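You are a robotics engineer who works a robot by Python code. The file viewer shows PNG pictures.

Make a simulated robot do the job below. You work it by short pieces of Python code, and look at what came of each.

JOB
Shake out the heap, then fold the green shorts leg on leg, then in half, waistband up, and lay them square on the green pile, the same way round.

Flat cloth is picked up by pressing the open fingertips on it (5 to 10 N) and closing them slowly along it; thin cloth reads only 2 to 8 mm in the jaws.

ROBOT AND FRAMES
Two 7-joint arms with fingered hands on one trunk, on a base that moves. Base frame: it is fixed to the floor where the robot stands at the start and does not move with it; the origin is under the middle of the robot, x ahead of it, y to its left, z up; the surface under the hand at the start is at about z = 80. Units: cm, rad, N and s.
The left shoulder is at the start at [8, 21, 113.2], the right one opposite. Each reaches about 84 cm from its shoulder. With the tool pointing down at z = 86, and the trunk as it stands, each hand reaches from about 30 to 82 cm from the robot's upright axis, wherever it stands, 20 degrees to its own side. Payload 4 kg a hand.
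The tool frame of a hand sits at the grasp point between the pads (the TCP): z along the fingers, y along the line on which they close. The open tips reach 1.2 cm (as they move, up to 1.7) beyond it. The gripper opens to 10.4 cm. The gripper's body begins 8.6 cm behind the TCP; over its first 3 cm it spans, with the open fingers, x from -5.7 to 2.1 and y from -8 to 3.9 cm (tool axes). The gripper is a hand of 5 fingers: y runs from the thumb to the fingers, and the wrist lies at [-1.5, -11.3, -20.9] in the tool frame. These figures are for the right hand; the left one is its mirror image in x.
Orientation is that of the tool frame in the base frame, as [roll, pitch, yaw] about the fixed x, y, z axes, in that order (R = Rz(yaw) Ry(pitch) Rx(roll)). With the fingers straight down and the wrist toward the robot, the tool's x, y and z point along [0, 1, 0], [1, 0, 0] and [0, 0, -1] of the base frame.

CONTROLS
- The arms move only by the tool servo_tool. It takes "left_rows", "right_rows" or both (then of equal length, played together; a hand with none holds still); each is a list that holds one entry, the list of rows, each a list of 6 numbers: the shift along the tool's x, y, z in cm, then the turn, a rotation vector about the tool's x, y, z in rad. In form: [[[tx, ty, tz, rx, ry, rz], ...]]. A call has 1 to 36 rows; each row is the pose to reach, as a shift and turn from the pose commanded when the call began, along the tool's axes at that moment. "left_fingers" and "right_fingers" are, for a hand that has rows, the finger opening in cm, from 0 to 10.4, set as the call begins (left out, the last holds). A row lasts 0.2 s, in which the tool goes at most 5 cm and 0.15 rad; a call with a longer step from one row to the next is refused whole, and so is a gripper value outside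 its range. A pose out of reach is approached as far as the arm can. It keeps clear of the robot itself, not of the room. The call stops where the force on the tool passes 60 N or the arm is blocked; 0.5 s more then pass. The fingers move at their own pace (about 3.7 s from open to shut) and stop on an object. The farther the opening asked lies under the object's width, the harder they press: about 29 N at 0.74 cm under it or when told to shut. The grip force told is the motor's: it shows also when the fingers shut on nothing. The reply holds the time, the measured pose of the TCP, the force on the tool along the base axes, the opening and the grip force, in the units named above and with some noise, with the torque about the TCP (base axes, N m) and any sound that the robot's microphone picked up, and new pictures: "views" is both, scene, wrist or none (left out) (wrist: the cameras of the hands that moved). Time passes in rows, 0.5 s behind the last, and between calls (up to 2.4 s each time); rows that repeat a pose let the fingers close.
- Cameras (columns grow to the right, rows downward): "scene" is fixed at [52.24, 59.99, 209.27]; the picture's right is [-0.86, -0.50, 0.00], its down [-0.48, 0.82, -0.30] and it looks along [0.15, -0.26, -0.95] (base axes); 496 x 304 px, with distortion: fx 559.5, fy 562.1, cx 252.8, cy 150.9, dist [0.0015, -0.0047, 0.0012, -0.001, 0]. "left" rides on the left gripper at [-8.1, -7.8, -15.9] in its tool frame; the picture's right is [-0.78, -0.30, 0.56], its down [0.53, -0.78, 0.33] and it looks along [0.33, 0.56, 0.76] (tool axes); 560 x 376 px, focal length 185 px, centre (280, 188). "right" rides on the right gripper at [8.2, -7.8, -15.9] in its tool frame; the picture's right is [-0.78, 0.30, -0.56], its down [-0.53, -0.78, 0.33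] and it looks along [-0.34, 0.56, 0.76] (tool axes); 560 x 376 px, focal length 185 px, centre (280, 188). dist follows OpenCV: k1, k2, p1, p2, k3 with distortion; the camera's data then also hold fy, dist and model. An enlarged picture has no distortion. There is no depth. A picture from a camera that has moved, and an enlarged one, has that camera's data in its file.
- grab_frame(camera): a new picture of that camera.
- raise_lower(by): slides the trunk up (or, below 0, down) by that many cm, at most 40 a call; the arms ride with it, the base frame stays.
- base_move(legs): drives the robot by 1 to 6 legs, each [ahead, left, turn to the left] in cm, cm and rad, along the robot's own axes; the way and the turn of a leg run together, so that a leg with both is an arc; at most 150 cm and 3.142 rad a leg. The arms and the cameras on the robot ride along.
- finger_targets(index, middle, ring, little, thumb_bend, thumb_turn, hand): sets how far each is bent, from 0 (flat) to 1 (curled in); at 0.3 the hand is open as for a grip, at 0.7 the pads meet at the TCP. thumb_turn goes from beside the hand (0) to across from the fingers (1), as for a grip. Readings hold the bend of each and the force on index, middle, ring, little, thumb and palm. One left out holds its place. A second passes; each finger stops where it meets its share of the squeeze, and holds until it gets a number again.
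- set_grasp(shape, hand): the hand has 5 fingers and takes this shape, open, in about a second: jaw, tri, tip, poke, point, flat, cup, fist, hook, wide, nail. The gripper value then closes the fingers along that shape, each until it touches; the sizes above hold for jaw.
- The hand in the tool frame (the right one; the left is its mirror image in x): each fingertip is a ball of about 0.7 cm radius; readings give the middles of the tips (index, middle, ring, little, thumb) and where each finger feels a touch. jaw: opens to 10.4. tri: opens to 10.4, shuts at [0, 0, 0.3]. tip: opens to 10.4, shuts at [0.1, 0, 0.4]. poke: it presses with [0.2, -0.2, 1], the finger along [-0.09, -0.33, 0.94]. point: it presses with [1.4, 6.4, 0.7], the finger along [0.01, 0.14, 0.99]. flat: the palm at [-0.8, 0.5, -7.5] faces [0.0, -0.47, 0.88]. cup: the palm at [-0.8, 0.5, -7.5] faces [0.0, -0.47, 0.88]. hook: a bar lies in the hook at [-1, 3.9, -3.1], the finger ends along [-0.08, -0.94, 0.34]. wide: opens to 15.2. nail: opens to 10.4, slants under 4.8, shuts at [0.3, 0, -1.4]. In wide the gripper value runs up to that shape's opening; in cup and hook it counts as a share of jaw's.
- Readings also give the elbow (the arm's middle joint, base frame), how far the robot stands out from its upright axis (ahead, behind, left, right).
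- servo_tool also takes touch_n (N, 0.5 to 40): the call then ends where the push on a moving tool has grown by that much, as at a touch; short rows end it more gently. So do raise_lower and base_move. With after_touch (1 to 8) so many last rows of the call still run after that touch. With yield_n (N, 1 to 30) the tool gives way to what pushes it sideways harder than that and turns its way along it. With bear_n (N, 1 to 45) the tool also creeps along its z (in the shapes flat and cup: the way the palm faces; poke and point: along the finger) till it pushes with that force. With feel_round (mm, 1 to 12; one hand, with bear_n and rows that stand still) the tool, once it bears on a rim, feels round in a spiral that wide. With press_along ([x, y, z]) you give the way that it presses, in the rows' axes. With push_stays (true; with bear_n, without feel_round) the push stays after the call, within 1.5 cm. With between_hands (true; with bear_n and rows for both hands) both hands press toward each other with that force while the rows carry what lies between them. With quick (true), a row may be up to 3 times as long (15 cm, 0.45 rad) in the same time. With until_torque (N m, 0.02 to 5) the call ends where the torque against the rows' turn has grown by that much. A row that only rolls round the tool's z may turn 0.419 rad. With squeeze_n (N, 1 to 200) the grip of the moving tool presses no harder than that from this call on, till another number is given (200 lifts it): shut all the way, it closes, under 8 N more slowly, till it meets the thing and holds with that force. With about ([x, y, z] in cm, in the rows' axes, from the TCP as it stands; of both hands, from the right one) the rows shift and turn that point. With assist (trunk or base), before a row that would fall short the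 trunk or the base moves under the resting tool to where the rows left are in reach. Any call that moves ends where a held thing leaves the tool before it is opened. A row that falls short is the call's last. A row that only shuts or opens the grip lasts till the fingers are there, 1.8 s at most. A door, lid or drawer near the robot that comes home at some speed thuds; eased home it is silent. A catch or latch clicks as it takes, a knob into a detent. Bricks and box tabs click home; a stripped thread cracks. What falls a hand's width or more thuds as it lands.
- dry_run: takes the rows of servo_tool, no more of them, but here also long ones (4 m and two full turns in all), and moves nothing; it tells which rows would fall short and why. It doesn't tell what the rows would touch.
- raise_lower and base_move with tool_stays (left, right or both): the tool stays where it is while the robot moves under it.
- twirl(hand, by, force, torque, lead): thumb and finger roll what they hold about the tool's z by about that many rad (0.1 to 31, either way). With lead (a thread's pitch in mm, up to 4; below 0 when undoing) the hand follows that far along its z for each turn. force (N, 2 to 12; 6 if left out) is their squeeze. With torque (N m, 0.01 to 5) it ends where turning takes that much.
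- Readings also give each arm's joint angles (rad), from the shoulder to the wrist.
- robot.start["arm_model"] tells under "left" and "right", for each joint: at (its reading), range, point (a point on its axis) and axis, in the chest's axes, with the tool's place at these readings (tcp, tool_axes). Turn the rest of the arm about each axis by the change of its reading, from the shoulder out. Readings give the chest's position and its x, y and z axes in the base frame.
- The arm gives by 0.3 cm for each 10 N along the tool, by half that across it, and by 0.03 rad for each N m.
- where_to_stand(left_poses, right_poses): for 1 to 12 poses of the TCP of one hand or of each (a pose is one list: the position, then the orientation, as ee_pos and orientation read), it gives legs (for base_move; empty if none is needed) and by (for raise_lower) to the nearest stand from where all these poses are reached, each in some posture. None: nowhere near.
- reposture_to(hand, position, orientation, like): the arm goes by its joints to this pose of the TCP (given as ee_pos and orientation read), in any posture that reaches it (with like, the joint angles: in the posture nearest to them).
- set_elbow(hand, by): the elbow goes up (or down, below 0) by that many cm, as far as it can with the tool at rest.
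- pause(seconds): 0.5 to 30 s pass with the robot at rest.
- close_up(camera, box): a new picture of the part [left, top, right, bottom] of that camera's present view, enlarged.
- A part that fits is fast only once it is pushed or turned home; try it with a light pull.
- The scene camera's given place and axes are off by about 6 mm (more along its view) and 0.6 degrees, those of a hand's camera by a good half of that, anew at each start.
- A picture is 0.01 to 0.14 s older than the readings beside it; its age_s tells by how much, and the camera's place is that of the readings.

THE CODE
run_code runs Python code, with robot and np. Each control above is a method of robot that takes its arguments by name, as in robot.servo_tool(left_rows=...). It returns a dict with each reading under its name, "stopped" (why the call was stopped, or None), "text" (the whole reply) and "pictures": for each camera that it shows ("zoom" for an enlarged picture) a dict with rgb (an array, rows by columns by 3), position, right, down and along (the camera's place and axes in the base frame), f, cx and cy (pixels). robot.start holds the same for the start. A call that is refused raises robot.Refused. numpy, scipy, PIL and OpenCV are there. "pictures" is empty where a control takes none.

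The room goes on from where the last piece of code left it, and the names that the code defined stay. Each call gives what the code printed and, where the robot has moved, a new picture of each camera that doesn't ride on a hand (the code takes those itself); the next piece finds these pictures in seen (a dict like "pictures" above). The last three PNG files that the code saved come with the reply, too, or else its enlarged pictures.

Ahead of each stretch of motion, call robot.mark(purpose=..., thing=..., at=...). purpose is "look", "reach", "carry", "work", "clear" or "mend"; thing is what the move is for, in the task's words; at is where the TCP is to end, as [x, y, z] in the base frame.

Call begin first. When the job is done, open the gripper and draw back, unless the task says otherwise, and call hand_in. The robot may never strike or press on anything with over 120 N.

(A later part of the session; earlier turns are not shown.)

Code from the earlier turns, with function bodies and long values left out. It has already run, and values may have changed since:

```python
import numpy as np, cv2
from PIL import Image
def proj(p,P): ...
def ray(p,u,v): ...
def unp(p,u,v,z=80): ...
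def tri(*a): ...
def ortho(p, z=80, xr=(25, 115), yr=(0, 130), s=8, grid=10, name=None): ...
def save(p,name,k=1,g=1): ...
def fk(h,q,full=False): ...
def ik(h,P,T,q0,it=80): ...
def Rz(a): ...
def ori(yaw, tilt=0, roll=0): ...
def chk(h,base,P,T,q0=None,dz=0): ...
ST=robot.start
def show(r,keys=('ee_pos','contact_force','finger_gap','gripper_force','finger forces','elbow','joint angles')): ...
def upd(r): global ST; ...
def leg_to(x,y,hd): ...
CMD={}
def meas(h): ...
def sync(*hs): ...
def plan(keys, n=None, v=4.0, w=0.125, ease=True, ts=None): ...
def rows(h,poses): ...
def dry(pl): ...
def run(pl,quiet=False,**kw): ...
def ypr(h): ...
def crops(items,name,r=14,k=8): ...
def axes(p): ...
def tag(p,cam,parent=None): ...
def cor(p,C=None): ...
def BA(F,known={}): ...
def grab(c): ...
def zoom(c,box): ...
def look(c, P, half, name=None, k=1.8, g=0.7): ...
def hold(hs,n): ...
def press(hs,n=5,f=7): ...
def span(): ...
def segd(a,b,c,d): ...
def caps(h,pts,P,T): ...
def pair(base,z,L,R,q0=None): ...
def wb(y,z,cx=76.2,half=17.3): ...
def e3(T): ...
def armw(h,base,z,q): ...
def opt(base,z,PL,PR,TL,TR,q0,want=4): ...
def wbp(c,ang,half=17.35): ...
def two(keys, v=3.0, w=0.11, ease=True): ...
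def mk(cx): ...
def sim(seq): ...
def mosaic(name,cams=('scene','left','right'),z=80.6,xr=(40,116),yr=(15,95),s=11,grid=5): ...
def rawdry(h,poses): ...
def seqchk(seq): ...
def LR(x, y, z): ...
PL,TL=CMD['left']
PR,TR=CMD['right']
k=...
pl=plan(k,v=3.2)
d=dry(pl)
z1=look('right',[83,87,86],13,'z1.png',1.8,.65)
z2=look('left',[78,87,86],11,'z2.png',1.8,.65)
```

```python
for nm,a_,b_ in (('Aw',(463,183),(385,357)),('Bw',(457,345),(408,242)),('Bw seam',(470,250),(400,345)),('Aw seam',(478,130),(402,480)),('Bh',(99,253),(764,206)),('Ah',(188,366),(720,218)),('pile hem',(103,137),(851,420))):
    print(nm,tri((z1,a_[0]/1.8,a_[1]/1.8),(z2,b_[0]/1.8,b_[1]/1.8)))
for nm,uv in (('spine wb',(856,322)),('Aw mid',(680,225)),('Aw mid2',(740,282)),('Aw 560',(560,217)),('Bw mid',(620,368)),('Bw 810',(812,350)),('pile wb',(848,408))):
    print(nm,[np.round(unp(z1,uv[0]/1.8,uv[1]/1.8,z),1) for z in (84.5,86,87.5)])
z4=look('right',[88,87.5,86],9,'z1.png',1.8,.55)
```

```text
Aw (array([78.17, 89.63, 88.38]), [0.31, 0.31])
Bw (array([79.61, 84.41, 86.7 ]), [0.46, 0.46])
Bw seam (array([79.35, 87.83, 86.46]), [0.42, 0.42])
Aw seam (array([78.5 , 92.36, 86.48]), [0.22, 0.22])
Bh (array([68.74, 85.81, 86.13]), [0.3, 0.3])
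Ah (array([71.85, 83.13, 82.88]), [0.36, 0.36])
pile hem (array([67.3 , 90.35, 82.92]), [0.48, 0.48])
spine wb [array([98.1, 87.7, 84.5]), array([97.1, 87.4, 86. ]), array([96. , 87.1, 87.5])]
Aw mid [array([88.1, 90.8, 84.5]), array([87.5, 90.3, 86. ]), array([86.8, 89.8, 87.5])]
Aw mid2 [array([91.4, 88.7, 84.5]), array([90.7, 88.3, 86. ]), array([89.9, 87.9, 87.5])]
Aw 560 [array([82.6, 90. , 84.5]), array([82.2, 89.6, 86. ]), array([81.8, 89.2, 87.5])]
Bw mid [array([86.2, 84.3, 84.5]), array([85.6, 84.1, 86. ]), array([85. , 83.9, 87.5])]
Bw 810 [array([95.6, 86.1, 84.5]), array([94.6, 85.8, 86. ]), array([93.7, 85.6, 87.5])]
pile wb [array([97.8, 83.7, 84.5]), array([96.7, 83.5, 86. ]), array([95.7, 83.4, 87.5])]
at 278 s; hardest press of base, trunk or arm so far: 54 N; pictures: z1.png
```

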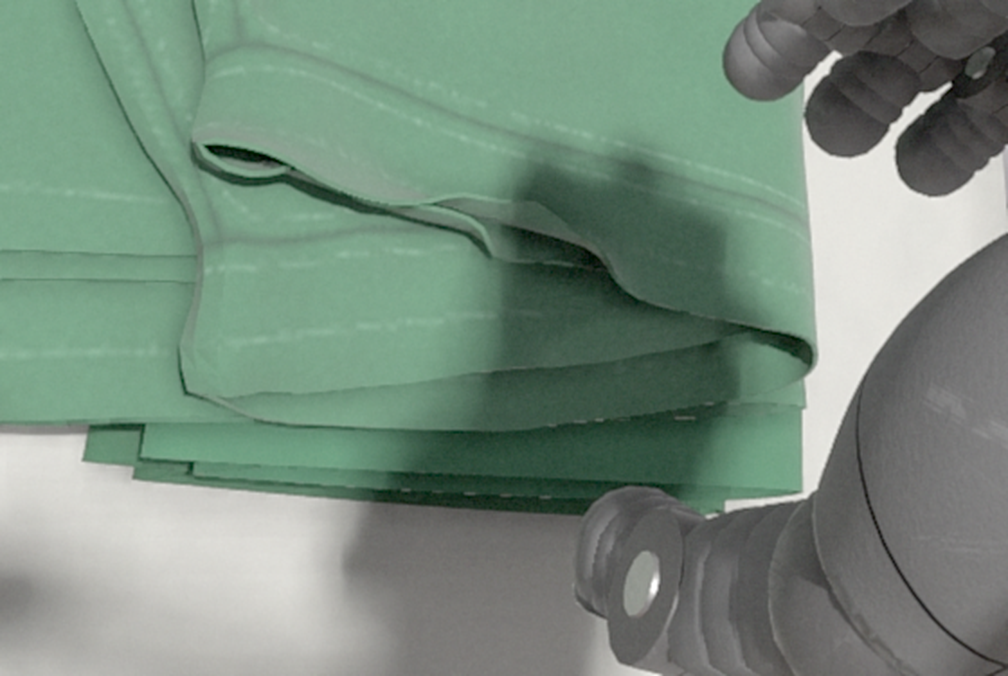

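```python
base=(21.86,88.32,32.8)
for tgt,yw,tl in (((63,98,104),-60,6),((62,98,105),-45,6),((60,98,104),-30,6),((64,100,102),-35,10),((58,96,104),-20,10)):
    pl=plan({'left':[(np.array(tgt,float),ori(yw,tl))]},v=2)
    q=ST['left_joint angles'];out=[]
    for P,T in pl['left']:
        q,e,pts=chk('left',base,P,T,q,122.75-113.2);out.append(np.round(pts[3],0))
    print(tgt,yw,round(e,1),[tuple(int(v) for v in o) for o in out],np.round(q,2))
q,e,pts=chk('left',base,*CMD['left'],ST['left_joint angles'],122.75-113.2);print(np.round(pts,1))
```

```text
(63, 98, 104) -60 0.0 [(33, 134, 114), (34, 134, 115), (35, 133, 115), (36, 132, 115), (37, 132, 116), (37, 131, 116)] [ 0.17  1.35 -1.31  1.53  1.58 -1.11 -0.35]
(62, 98, 105) -45 0.0 [(33, 134, 115), (33, 134, 115), (34, 134, 116), (35, 133, 116), (36, 133, 117), (37, 132, 117)] [ 0.22  1.4  -1.35  1.71  1.36 -1.06  0.11]
(60, 98, 104) -30 0.0 [(32, 135, 114), (32, 135, 115), (33, 135, 116), (34, 134, 117), (35, 134, 117), (36, 133, 118)] [ 0.23  1.41 -1.42  1.88  1.07 -1.12  0.58]
(64, 100, 102) -35 0.0 [(32, 135, 114), (32, 134, 114), (33, 134, 114), (34, 134, 115), (35, 133, 115)] [ 0.28  1.3  -1.42  1.74  1.12 -0.96  0.28]
(58, 96, 104) -20 0.0 [(32, 135, 114), (31, 135, 115), (32, 135, 115), (33, 135, 116), (34, 134, 116), (36, 133, 116), (38, 131, 116)] [ 0.16  1.36 -1.44  2.02  0.78 -1.27  0.95]
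[[ 17.1 110.  129.8]
 [ 17.1 110.  122.8]
 [ 22.2 117.1 120.4]
 [ 32.2 134.6 114.3]
 [ 39.7 129.1 117.6]
 [ 57.6 121.1 123.2]
 [ 59.9 116.8 118.1]]
at 278 s; hardest press of base, trunk or arm so far: 54 N; pictures: none, as the robot has not moved
```

```python
TRp=ori(88,0)
k={'left':[(np.array([63.5,101.5,104.5]),ori(-58,6)),(np.array([62,96.5,105.5]),ori(-42,8)),(np.array([59.5,94,106]),ori(-25,10))],
   'right':[(np.array([82.2,88.5,98.]),ori(80,0)),(np.array([81.3,91.2,92.]),ori(87,0)),(np.array([81.2,91.4,88.3]),TRp)]}
pl=plan(k,v=2.2,w=.1);d=dry(pl)
q=[ST['left_joint angles'],ST['right_joint angles']]
for L,R in zip(pl['left'],pl['right']):
    el,er,cl,q,A,B=pair(base,122.75,L,R,q);print(round(el,1),round(er,1),round(cl,1),np.round(A[3],1),np.round(B[3],1))
```

```text
10 rows: every row is in reach
left fingertips at the last pose, as now bent (base frame): [[63.0, 92.0, 106.2], [63.7, 93.6, 106.2], [64.5, 95.1, 106.6], [65.1, 96.5, 107.8], [56.1, 95.9, 104.9]]
right fingertips at the last pose, as now bent (base frame): [[81.0, 95.4, 88.0], [82.7, 95.4, 88.0], [84.3, 95.3, 88.4], [85.8, 95.5, 89.6], [81.3, 87.9, 88.1]]
0.0 0.0 21.9 [ 33.1 134.1 114.6] [ 60.7  61.1 105.8]
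0.0 0.0 19.6 [ 34.1 133.5 115. ] [ 60.5  61.7 105.1]
0.0 0.0 17.7 [ 35.1 133.  115.5] [ 60.2  62.2 104.4]
0.0 0.0 16.3 [ 35.8 132.5 116. ] [ 59.9  62.8 103.7]
0.0 0.0 13.3 [ 36.3 132.3 116.7] [ 59.5  63.4 102.9]
0.0 0.0 11.2 [ 36.8 132.1 117.5] [ 59.1  64.  102.2]
0.0 0.0 10.5 [ 37.3 131.8 118.1] [ 58.7  64.3 101.7]
0.0 0.0 10.2 [ 37.9 131.3 118.6] [ 58.3  64.4 101.3]
0.0 0.0 10.3 [ 38.5 130.7 118.9] [ 58.   64.5 101. ]
0.0 0.0 9.8 [ 39.1 130.2 119. ] [ 57.9  64.6 100.8]
at 278 s; hardest press of base, trunk or arm so far: 54 N; pictures: scene
```

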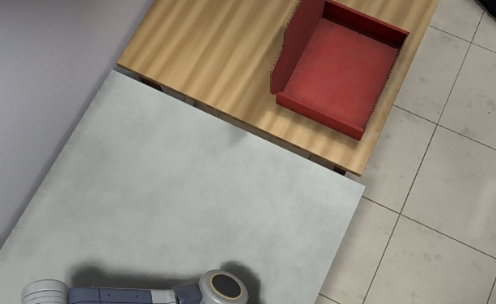

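```python
print(ST['clock'],CMD['left'][0],CMD['right'][0],len(pl['left']),pl['right'][-1][0])
robot.mark(purpose='mend',thing='waistband of the green shorts',at=[81.2,91.4,88.3])
r=run(pl,right_fingers=5.5);print(r['chest axes'],r['right_fingertips'])
z1=look('right',[81,90,87],8,'z1.png',1.8,.6)
z2=look('left',[81,90,87],10,'z2.png',1.8,.6)
```

```text
278.1 [ 62.8  108.36 103.7 ] [ 83.08  84.63 103.83] 10 [81.2 91.4 88.3]
left joints allow a turn about the tool's z of: [3.491, -2.269]
right joints allow a turn about the tool's z of: [1.571, -2.094]
the left forearm leant on something, up to 24 N
hardest press of base, trunk or arm so far: 54 N
stops so far: 1
stopped: None | clock 281.2 | base [21.9, 88.3, 0.572] | chest [22.32, 88.29, 122.94]
  left ee_pos [59.71, 94.25, 105.89]; contact_force [0.8, 0.6, 0.7]; finger_gap 6.34; gripper_force 0.0; finger forces [0.0, 0.0, 0.0, 0.0, 0.0, 0.0]; elbow [39.2, 130.4, 118.9]; joint angles [0.11, 1.445, -1.419, 1.95, 0.894, -1.194, 0.878]
  right ee_pos [81.47, 91.76, 88.36]; contact_force [-0.2, -1.7, 1.4]; finger_gap 5.46; gripper_force 0.1; finger forces [0.1, 0.1, 0.0, 0.0, 0.0, 0.0]; elbow [57.9, 64.8, 100.9]; joint angles [1.004, 0.784, -0.955, 1.337, 1.175, -1.44, -0.979]
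[[0.8418, 0.5398, -0.0027], [-0.5398, 0.8418, 0.0009], [0.0028, 0.0007, 1.0]] [[0.61, 3.32, 0.36], [-1.11, 3.45, 0.36], [-2.68, 3.53, 0.0], [-4.19, 3.67, -1.23], [-0.06, -3.52, 0.32]]
at 281 s; hardest press of base, trunk or arm so far: 54 N; pictures: scene, z1.png, z2.png
```

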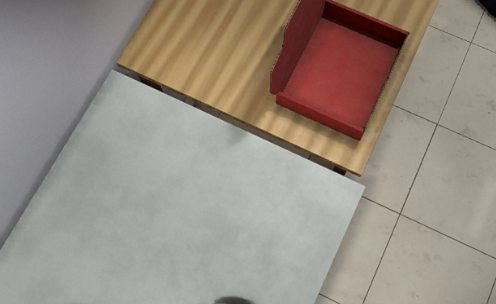

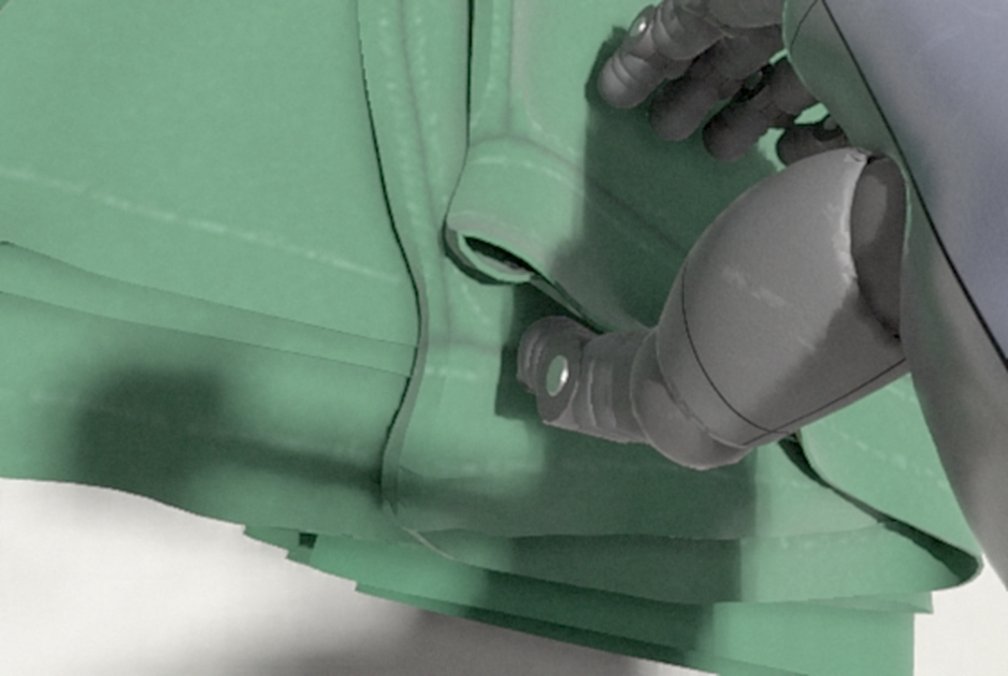

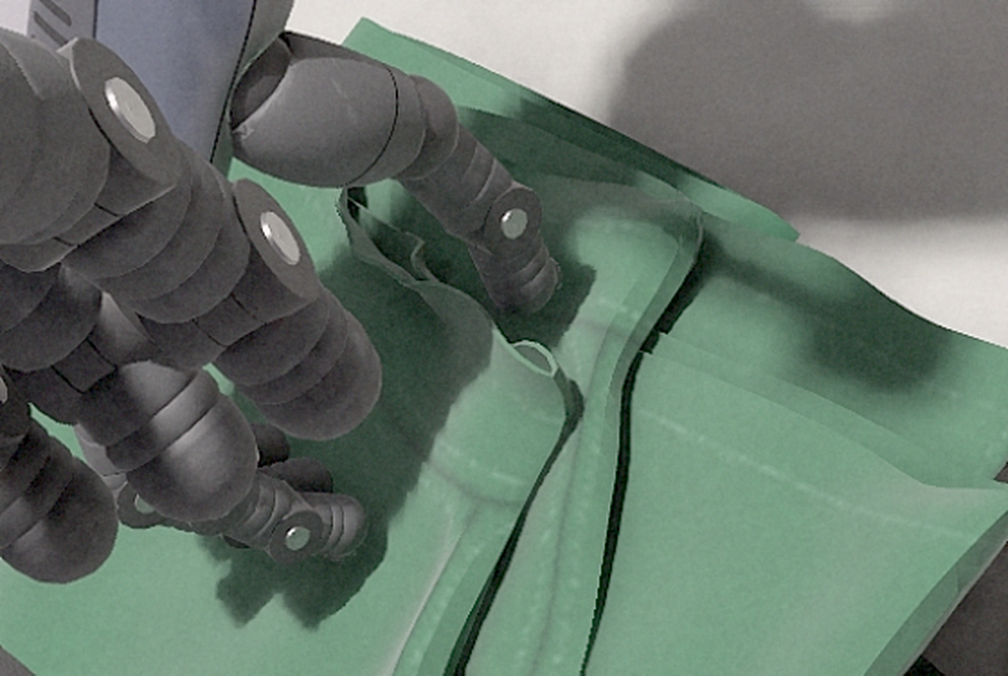

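```python
for nm,a_,b_ in (('Bw seam',(445,340),(618,330)),('Aw corner',(447,228),(556,375)),('shadow1',(497,412),(595,268)),('shadow2',(515,283),(558,345)),('Aw seam',(505,137),(497,500)),('Aw edge',(530,268),(508,343)),('Bw corner',(385,510),(700,212)),('thumb pin',(560,374),(514,223))):
    print(nm,tri((z1,a_[0]/1.8,a_[1]/1.8),(z2,b_[0]/1.8,b_[1]/1.8)))
P,T=meas('right');tips=[P+T@np.array(t) for t in ST['right_fingertips']];print(np.round(tips,2))
print(np.array([proj(z2,t) for t in tips])*1.8,np.array([proj(z1,t) for t in tips])*1.8)
```

```text
Bw seam (array([79.85, 87.92, 85.3 ]), [0.1, 0.1])
Aw corner (array([78.19, 89.68, 87.61]), [0.17, 0.17])
shadow1 (array([81.76, 86.95, 85.24]), [0.16, 0.16])
shadow2 (array([80.58, 89.31, 86.06]), [0.2, 0.2])
Aw seam (array([79.23, 92.88, 85.67]), [0.03, 0.03])
Aw edge (array([80.58, 89.77, 87.09]), [0.12, 0.12])
Bw corner (array([79.81, 84.5 , 85.66]), [0.21, 0.21])
thumb pin (array([81.26, 87.57, 88.68]), [0.11, 0.11])
[[80.99 95.1  88.01]
 [82.72 95.16 88.01]
 [84.29 95.18 88.37]
 [85.8  95.26 89.59]
 [81.39 88.24 88.03]]
[[336.1  497.01]
 [298.53 464.47]
 [257.61 428.52]
 [194.65 380.81]
 [512.53 256.51]] [[627.97  73.16]
 [678.57 101.69]
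 [730.38 124.24]
 [802.34 135.92]
 [563.33 341.23]]
at 281 s; hardest press of base, trunk or arm so far: 54 N; pictures: none, as the robot has not moved
```

```python
print(tri((z1,550/1.8,350/1.8),(z2,520/1.8,281/1.8)),tips[4])
print(tri((z1,625/1.8,82/1.8),(z2,335/1.8,522/1.8)),tips[0])
```

```text
(array([81.88, 88.38, 86.78]), [0.16, 0.16]) [81.39 88.24 88.03]
(array([81.63, 95.64, 86.86]), [0.08, 0.08]) [80.99 95.1  88.01]
at 281 s; hardest press of base, trunk or arm so far: 54 N; pictures: none, as the robot has not moved
```

```python
P,T=CMD['right'];P2=P+np.array([0,-.2,-.45])
r=run({'right':[(P+(P2-P)*.5,T)]+[(P2,T)]*10},right_fingers=0.0);print(r['right_fingertips'])
z1=look('right',[81,90,87],8,'z1.png',1.8,.6)
z2=look('left',[81,90,87],10,'z2.png',1.8,.6)
```

```text
right joints allow a turn about the tool's z of: [1.571, -2.094]
hardest press of base, trunk or arm so far: 54 N
stops so far: 1
stopped: None | clock 283.9 | base [21.9, 88.3, 0.572] | chest [22.31, 88.26, 122.94]
  left ee_pos [59.7, 94.21, 105.89]; contact_force [0.8, 0.7, 0.7]; finger_gap 6.34; gripper_force 0.0; finger forces [0.0, 0.1, 0.1, 0.0, 0.0, 0.0]; elbow [39.2, 130.4, 118.9]; joint angles [0.11, 1.445, -1.419, 1.95, 0.895, -1.194, 0.878]
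  right ee_pos [81.45, 91.54, 87.98]; contact_force [-0.4, -1.7, 0.2]; finger_gap 0.0; gripper_force 29.6; finger forces [0.0, 0.0, 0.0, 0.1, 0.1, 0.0]; elbow [57.7, 64.8, 100.7]; joint angles [1.007, 0.777, -0.956, 1.332, 1.173, -1.438, -0.99]
[[0.56, 0.22, 0.44], [-0.9, 0.35, 0.4], [-2.72, -0.13, 0.19], [-4.33, 0.16, -1.21], [-0.04, -1.11, 0.44]]
at 284 s; hardest press of base, trunk or arm so far: 54 N; pictures: scene, z1.png, z2.png
```

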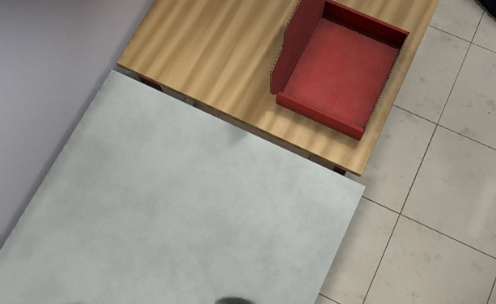

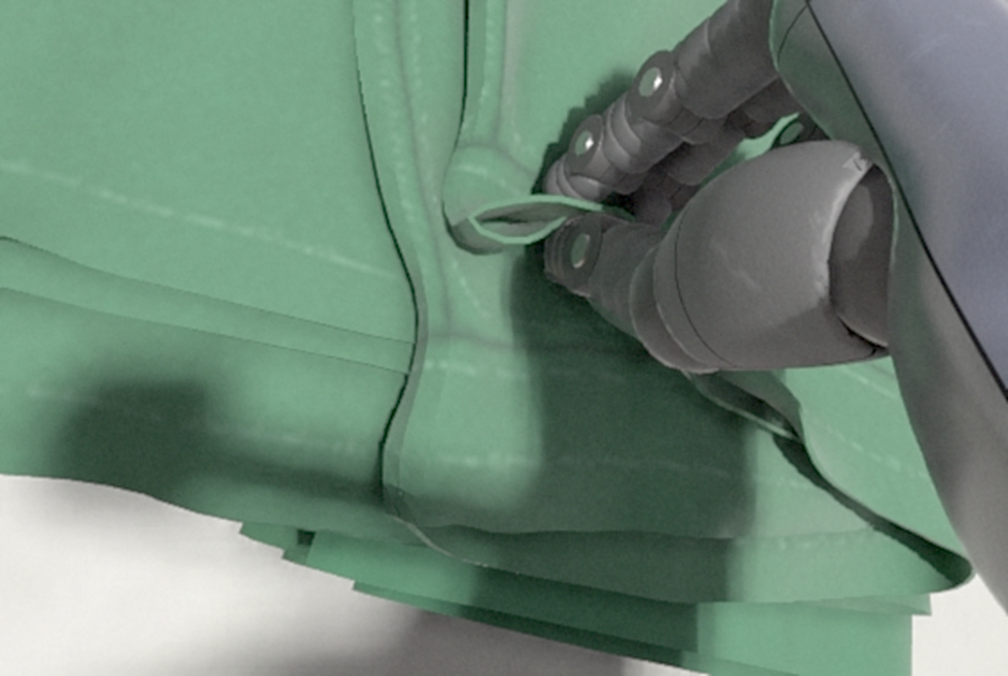

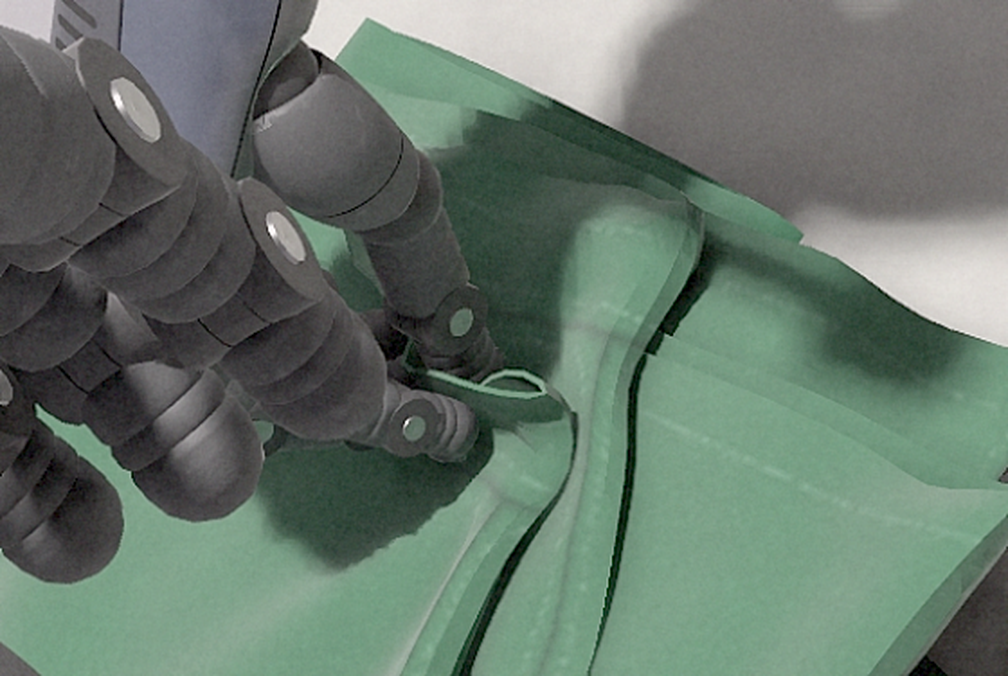

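```python
P,T=CMD['right']
pl=plan({'right':[(P+[.4,-2.5,.5],T),(P+[.8,-5.2,.2],T)]},v=.8)
robot.mark(purpose='mend',thing='waistband of the green shorts',at=[float(x) for x in P+[.8,-5.2,.2]])
r=run(pl)
z1=look('right',[82,95,86],19,'z1.png',1.8,.6)
z2=look('left',[80,95,86],20,'z2.png',1.8,.6)
a_=ortho(z2,z=85.5,xr=(60,104),yr=(76,116),s=15,grid=5);b_=ortho(z1,z=85.5,xr=(60,104),yr=(76,116),s=15,grid=5)
save(np.hstack([a_,b_]),'pile_o.png',1,.65)
```

```text
right joints allow a turn about the tool's z of: [2.618, -2.094]
hardest press of base, trunk or arm so far: 54 N
stops so far: 1
stopped: None | clock 286.2 | base [21.9, 88.3, 0.572] | chest [22.31, 88.26, 122.94]
  left ee_pos [59.7, 94.22, 105.89]; contact_force [0.8, 0.6, 0.5]; finger_gap 6.34; gripper_force 0.0; finger forces [0.1, 0.1, 0.0, 0.1, 0.0, 0.0]; elbow [39.2, 130.4, 118.9]; joint angles [0.11, 1.445, -1.419, 1.95, 0.895, -1.194, 0.878]
  right ee_pos [82.23, 86.34, 88.12]; contact_force [1.9, 0.4, 1.0]; finger_gap 0.0; gripper_force 28.7; finger forces [0.1, 0.0, 0.0, 0.0, 0.1, 0.0]; elbow [56.6, 63.1, 100.8]; joint angles [1.108, 0.778, -0.925, 1.312, 1.201, -1.511, -1.101]
at 286 s; hardest press of base, trunk or arm so far: 54 N; pictures: scene, z1.png, z2.png, pile_o.png
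```

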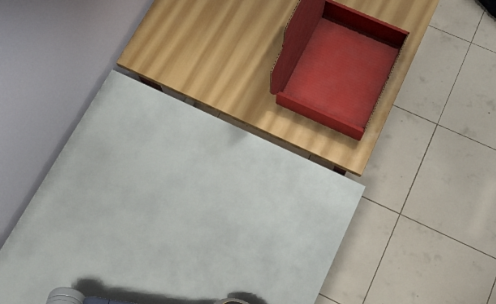

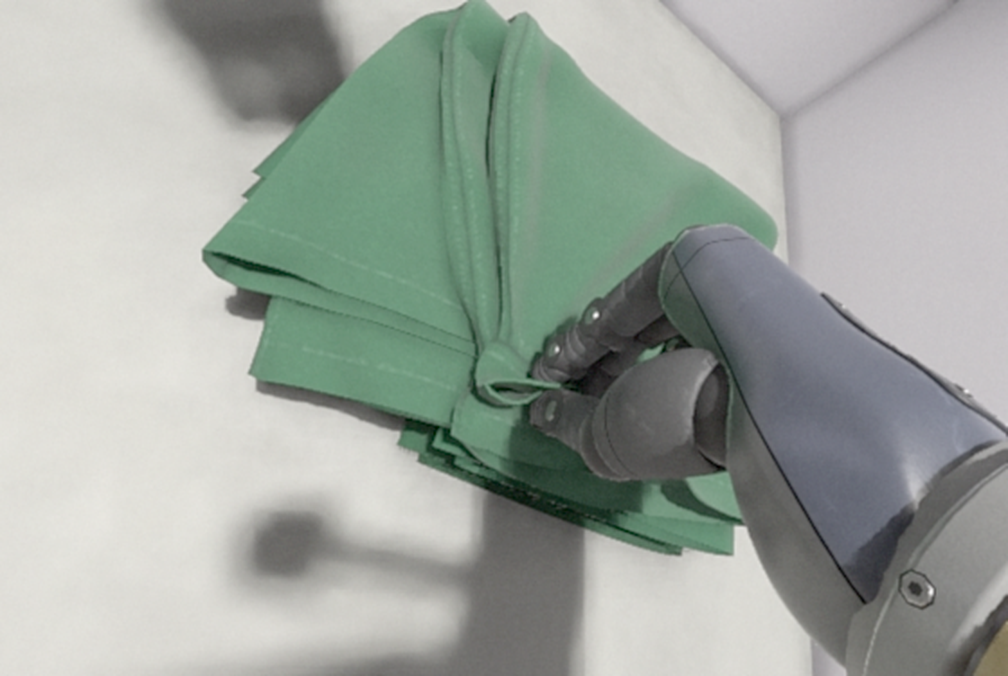

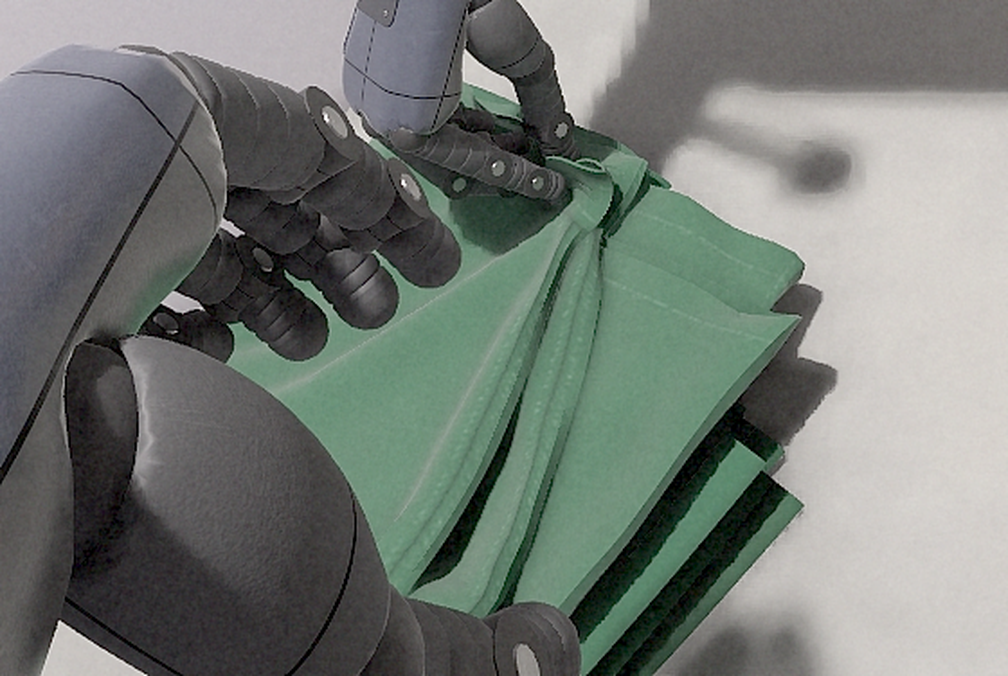

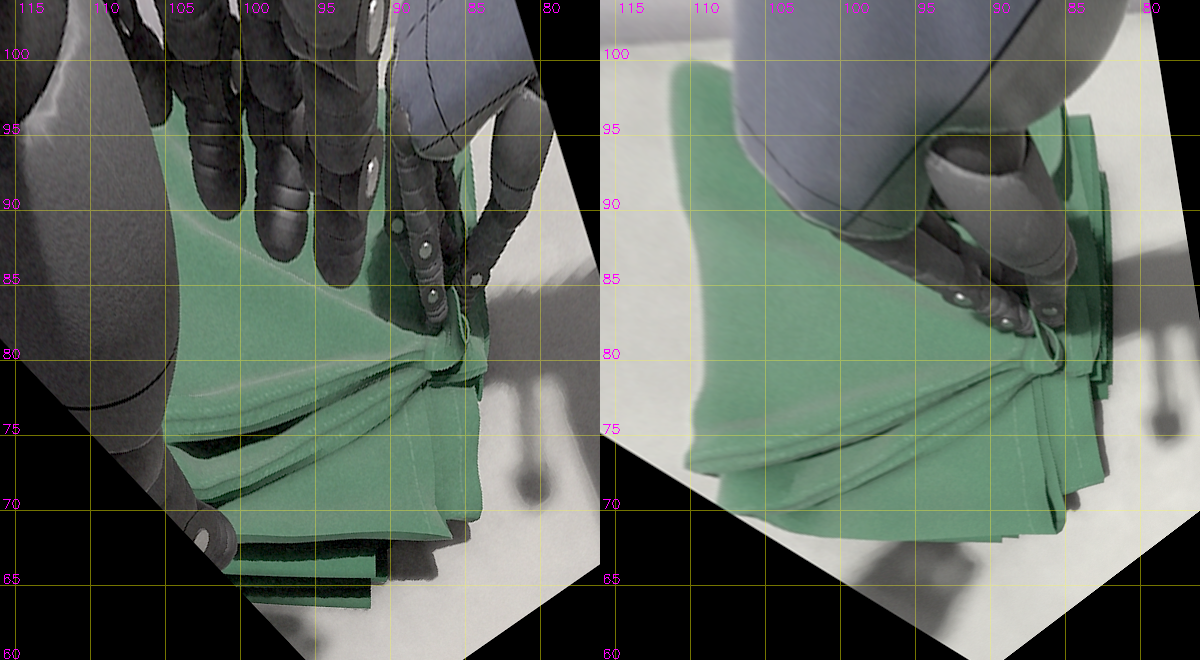

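```python
P,T=CMD['right']
pl=plan({'right':[(P+[0,-1.3,0],T),(P+[0,-3.6,0],T),(P+[0,-5.2,.3],T)]},n=9,ts=[0,1.5,5.5,9],ease=False)
c0=CMD['right'];CMD['right']=pl['right'][-1]
pl2=plan({'right':[(P+[0,-5.6,4.5],T),(np.array([83,81.5,103.]),ori(74,0))]},v=3);CMD['right']=c0
pl={'right':pl['right']+pl2['right']};d=dry(pl)
if 'every row is in reach' in d['text']:
    robot.mark(purpose='clear',thing='waistband of the green shorts',at=[83,81.5,103])
    r=run(pl,right_fingers=4.6)
    z1=look('right',[82,95,86],21,'z1.png',1.8,.6)
    z2=look('left',[80,95,86],20,'z2.png',1.8,.6)
    a_=ortho(z2,z=85.5,xr=(60,104),yr=(76,116),s=15,grid=5);b_=ortho(z1,z=85.5,xr=(60,104),yr=(76,116),s=15,grid=5)
    save(np.hstack([a_,b_]),'pile_o.png',1,.65)
```

```text
14 rows: every row is in reach
right fingertips at the last pose, as now bent (base frame): [[82.6, 82.4, 102.6], [84.3, 81.6, 102.7], [85.7, 81.0, 103.0], [87.4, 80.8, 104.3], [82.9, 81.1, 102.7]]
right joints allow a turn about the tool's z of: [3.491, -2.269]
hardest press of base, trunk or arm so far: 54 N
stops so far: 1
stopped: None | clock 289.7 | base [21.9, 88.3, 0.572] | chest [22.32, 88.23, 122.76]
  left ee_pos [59.71, 94.21, 105.89]; contact_force [1.1, 0.6, -0.6]; finger_gap 6.34; gripper_force 0.0; finger forces [0.0, 0.0, 0.0, 0.0, 0.0, 0.1]; elbow [39.2, 130.4, 118.8]; joint angles [0.11, 1.449, -1.414, 1.95, 0.901, -1.196, 0.876]
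  right ee_pos [83.22, 81.81, 103.1]; contact_force [-0.2, -1.5, 1.3]; finger_gap 4.66; gripper_force 0.0; finger forces [0.0, 0.0, 0.0, 0.0, 0.0, 0.1]; elbow [59.8, 59.6, 106.1]; joint angles [1.171, 1.028, -0.777, 1.491, 1.302, -1.707, -0.696]
at 290 s; hardest press of base, trunk or arm so far: 54 N; pictures: scene, z1.png, z2.png, pile_o.png
```

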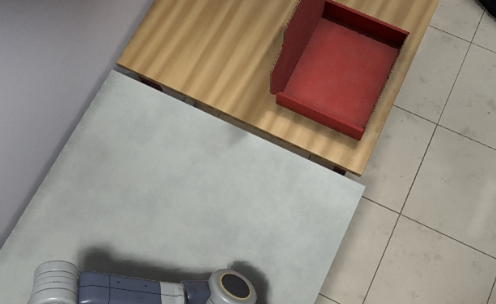

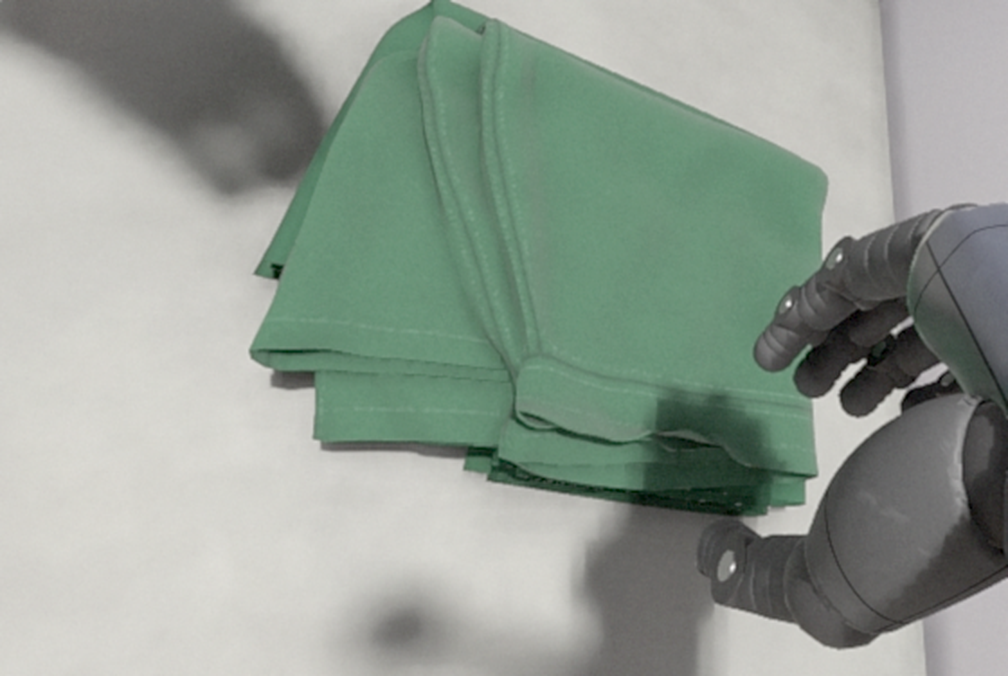

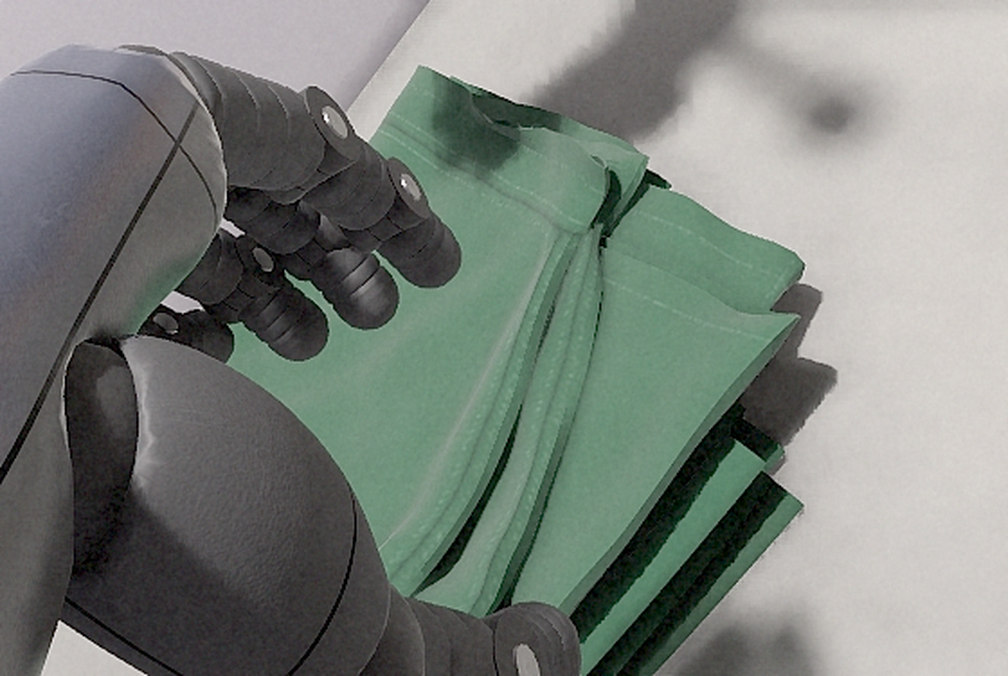

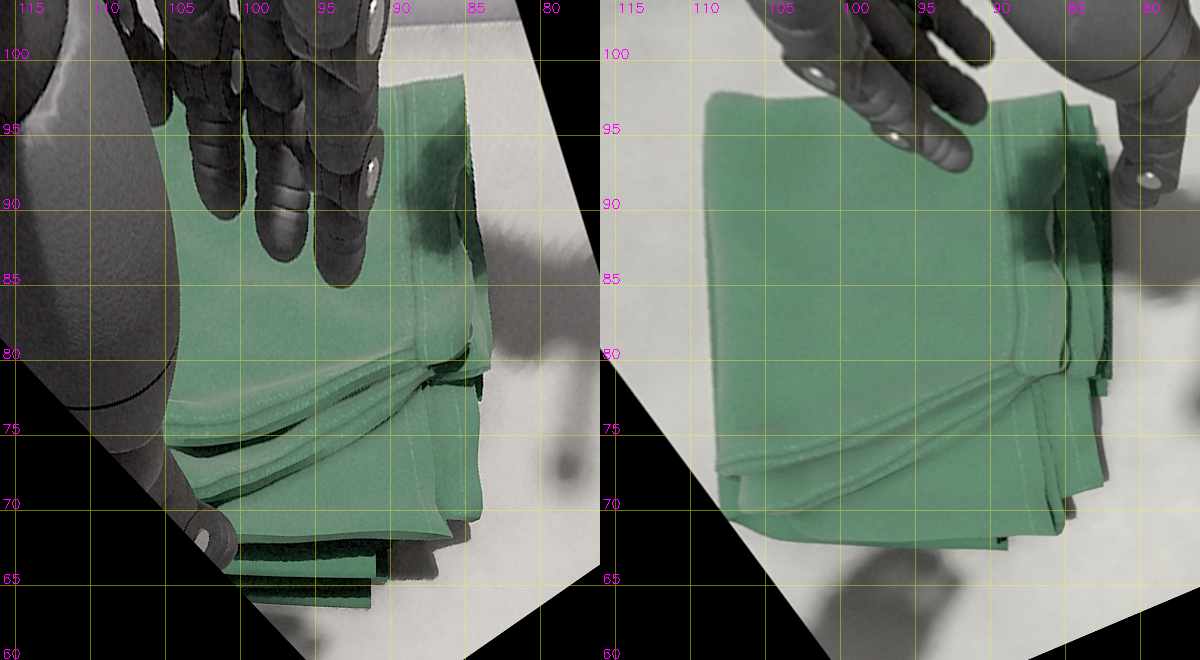

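```python
pl=plan({'right':[(np.array([77,71,107.]),ori(62,0))]},v=2.2,w=.08);d=dry(pl)
if 'every row is in reach' in d['text']:
    robot.mark(purpose='clear',thing='folded green shorts',at=[77,71,107])
    r=run(pl,right_fingers=8.0);print(r['chest axes'])
    z1=look('right',[82,96,85],22,'z1.png',1.8,.65)
    save(ortho(z1,z=86,xr=(60,104),yr=(76,116),s=17,grid=5),'pile_o.png',1,.65)
    s0=robot.start['pictures']['scene']['rgb'];s1=grab('scene')['rgb']
    Image.fromarray(np.hstack([s0,s1])).save('cmp.png')
```

```text
6 rows: every row is in reach
right fingertips at the last pose, as now bent (base frame): [[78.0, 74.2, 106.6], [79.5, 73.4, 106.6], [81.0, 72.8, 107.0], [82.5, 72.2, 108.2], [75.7, 68.6, 106.7]]
right joints allow a turn about the tool's z of: [2.269, -1.745]
hardest press of base, trunk or arm so far: 54 N
stops so far: 1
stopped: None | clock 291.4 | base [21.9, 88.3, 0.572] | chest [22.29, 88.19, 122.68]
  left ee_pos [59.71, 94.23, 105.89]; contact_force [0.8, -0.1, -1.0]; finger_gap 6.34; gripper_force 0.1; finger forces [0.0, 0.0, 0.0, 0.1, 0.0, 0.0]; elbow [39.2, 130.5, 118.7]; joint angles [0.112, 1.449, -1.412, 1.948, 0.904, -1.196, 0.874]
  right ee_pos [77.18, 71.31, 107.1]; contact_force [0.6, -1.6, -0.1]; finger_gap 7.9; gripper_force 0.0; finger forces [0.1, 0.0, 0.0, 0.0, 0.0, 0.0]; elbow [52.8, 52.6, 107.0]; joint angles [1.564, 1.068, -0.796, 1.721, 1.471, -1.792, -0.564]
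[[0.8418, 0.5398, -0.0021], [-0.5398, 0.8418, 0.0014], [0.0026, 0.0, 1.0]]
at 291 s; hardest press of base, trunk or arm so far: 54 N; pictures: scene, z1.png, pile_o.png, cmp.png
```

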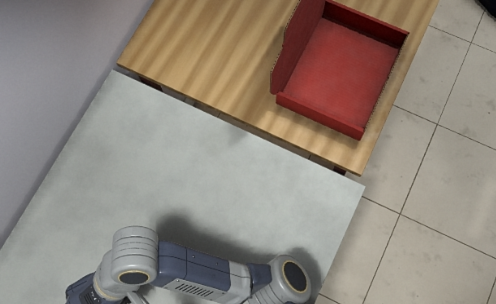

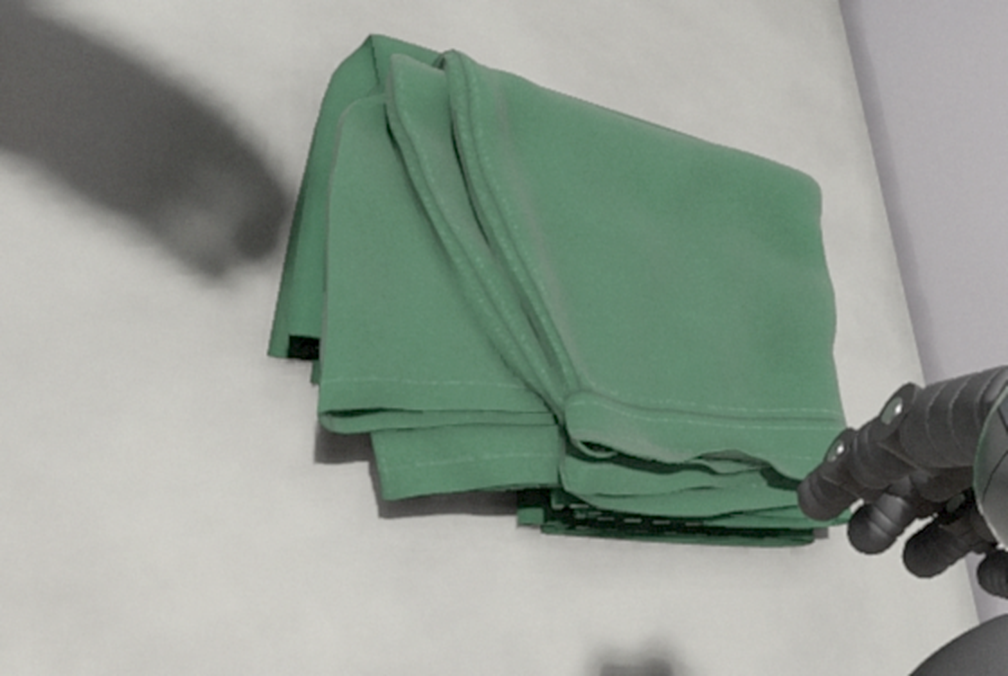

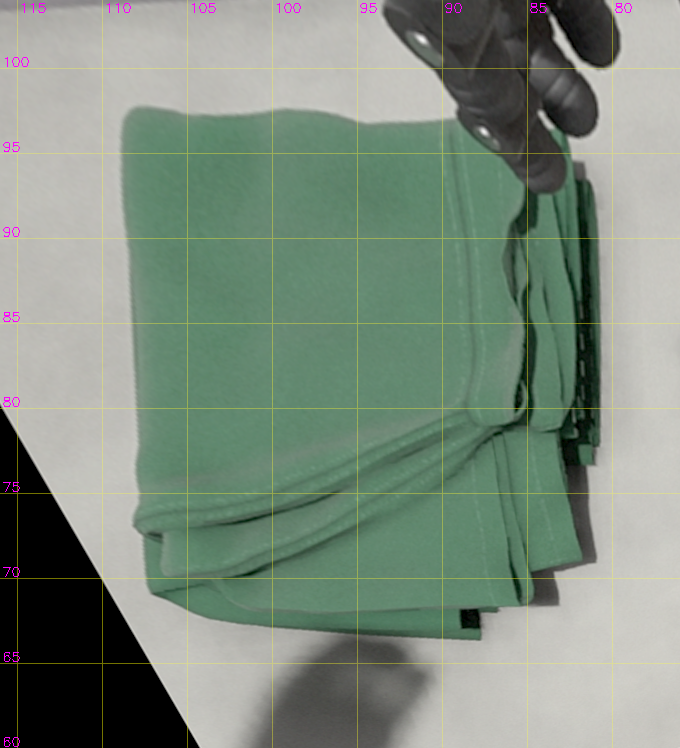

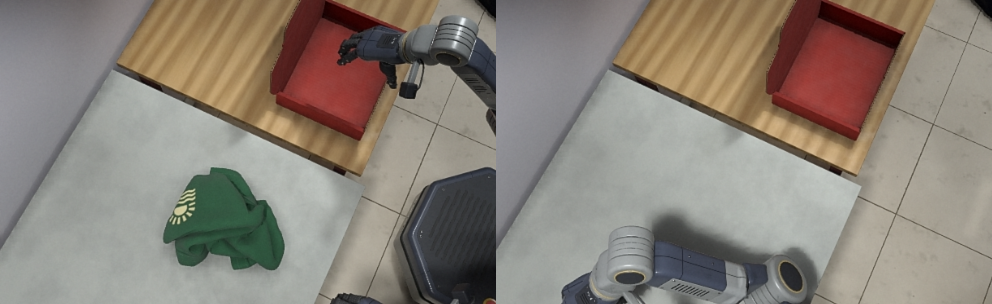

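Request:
hand_in()

```text
Handed in.
```

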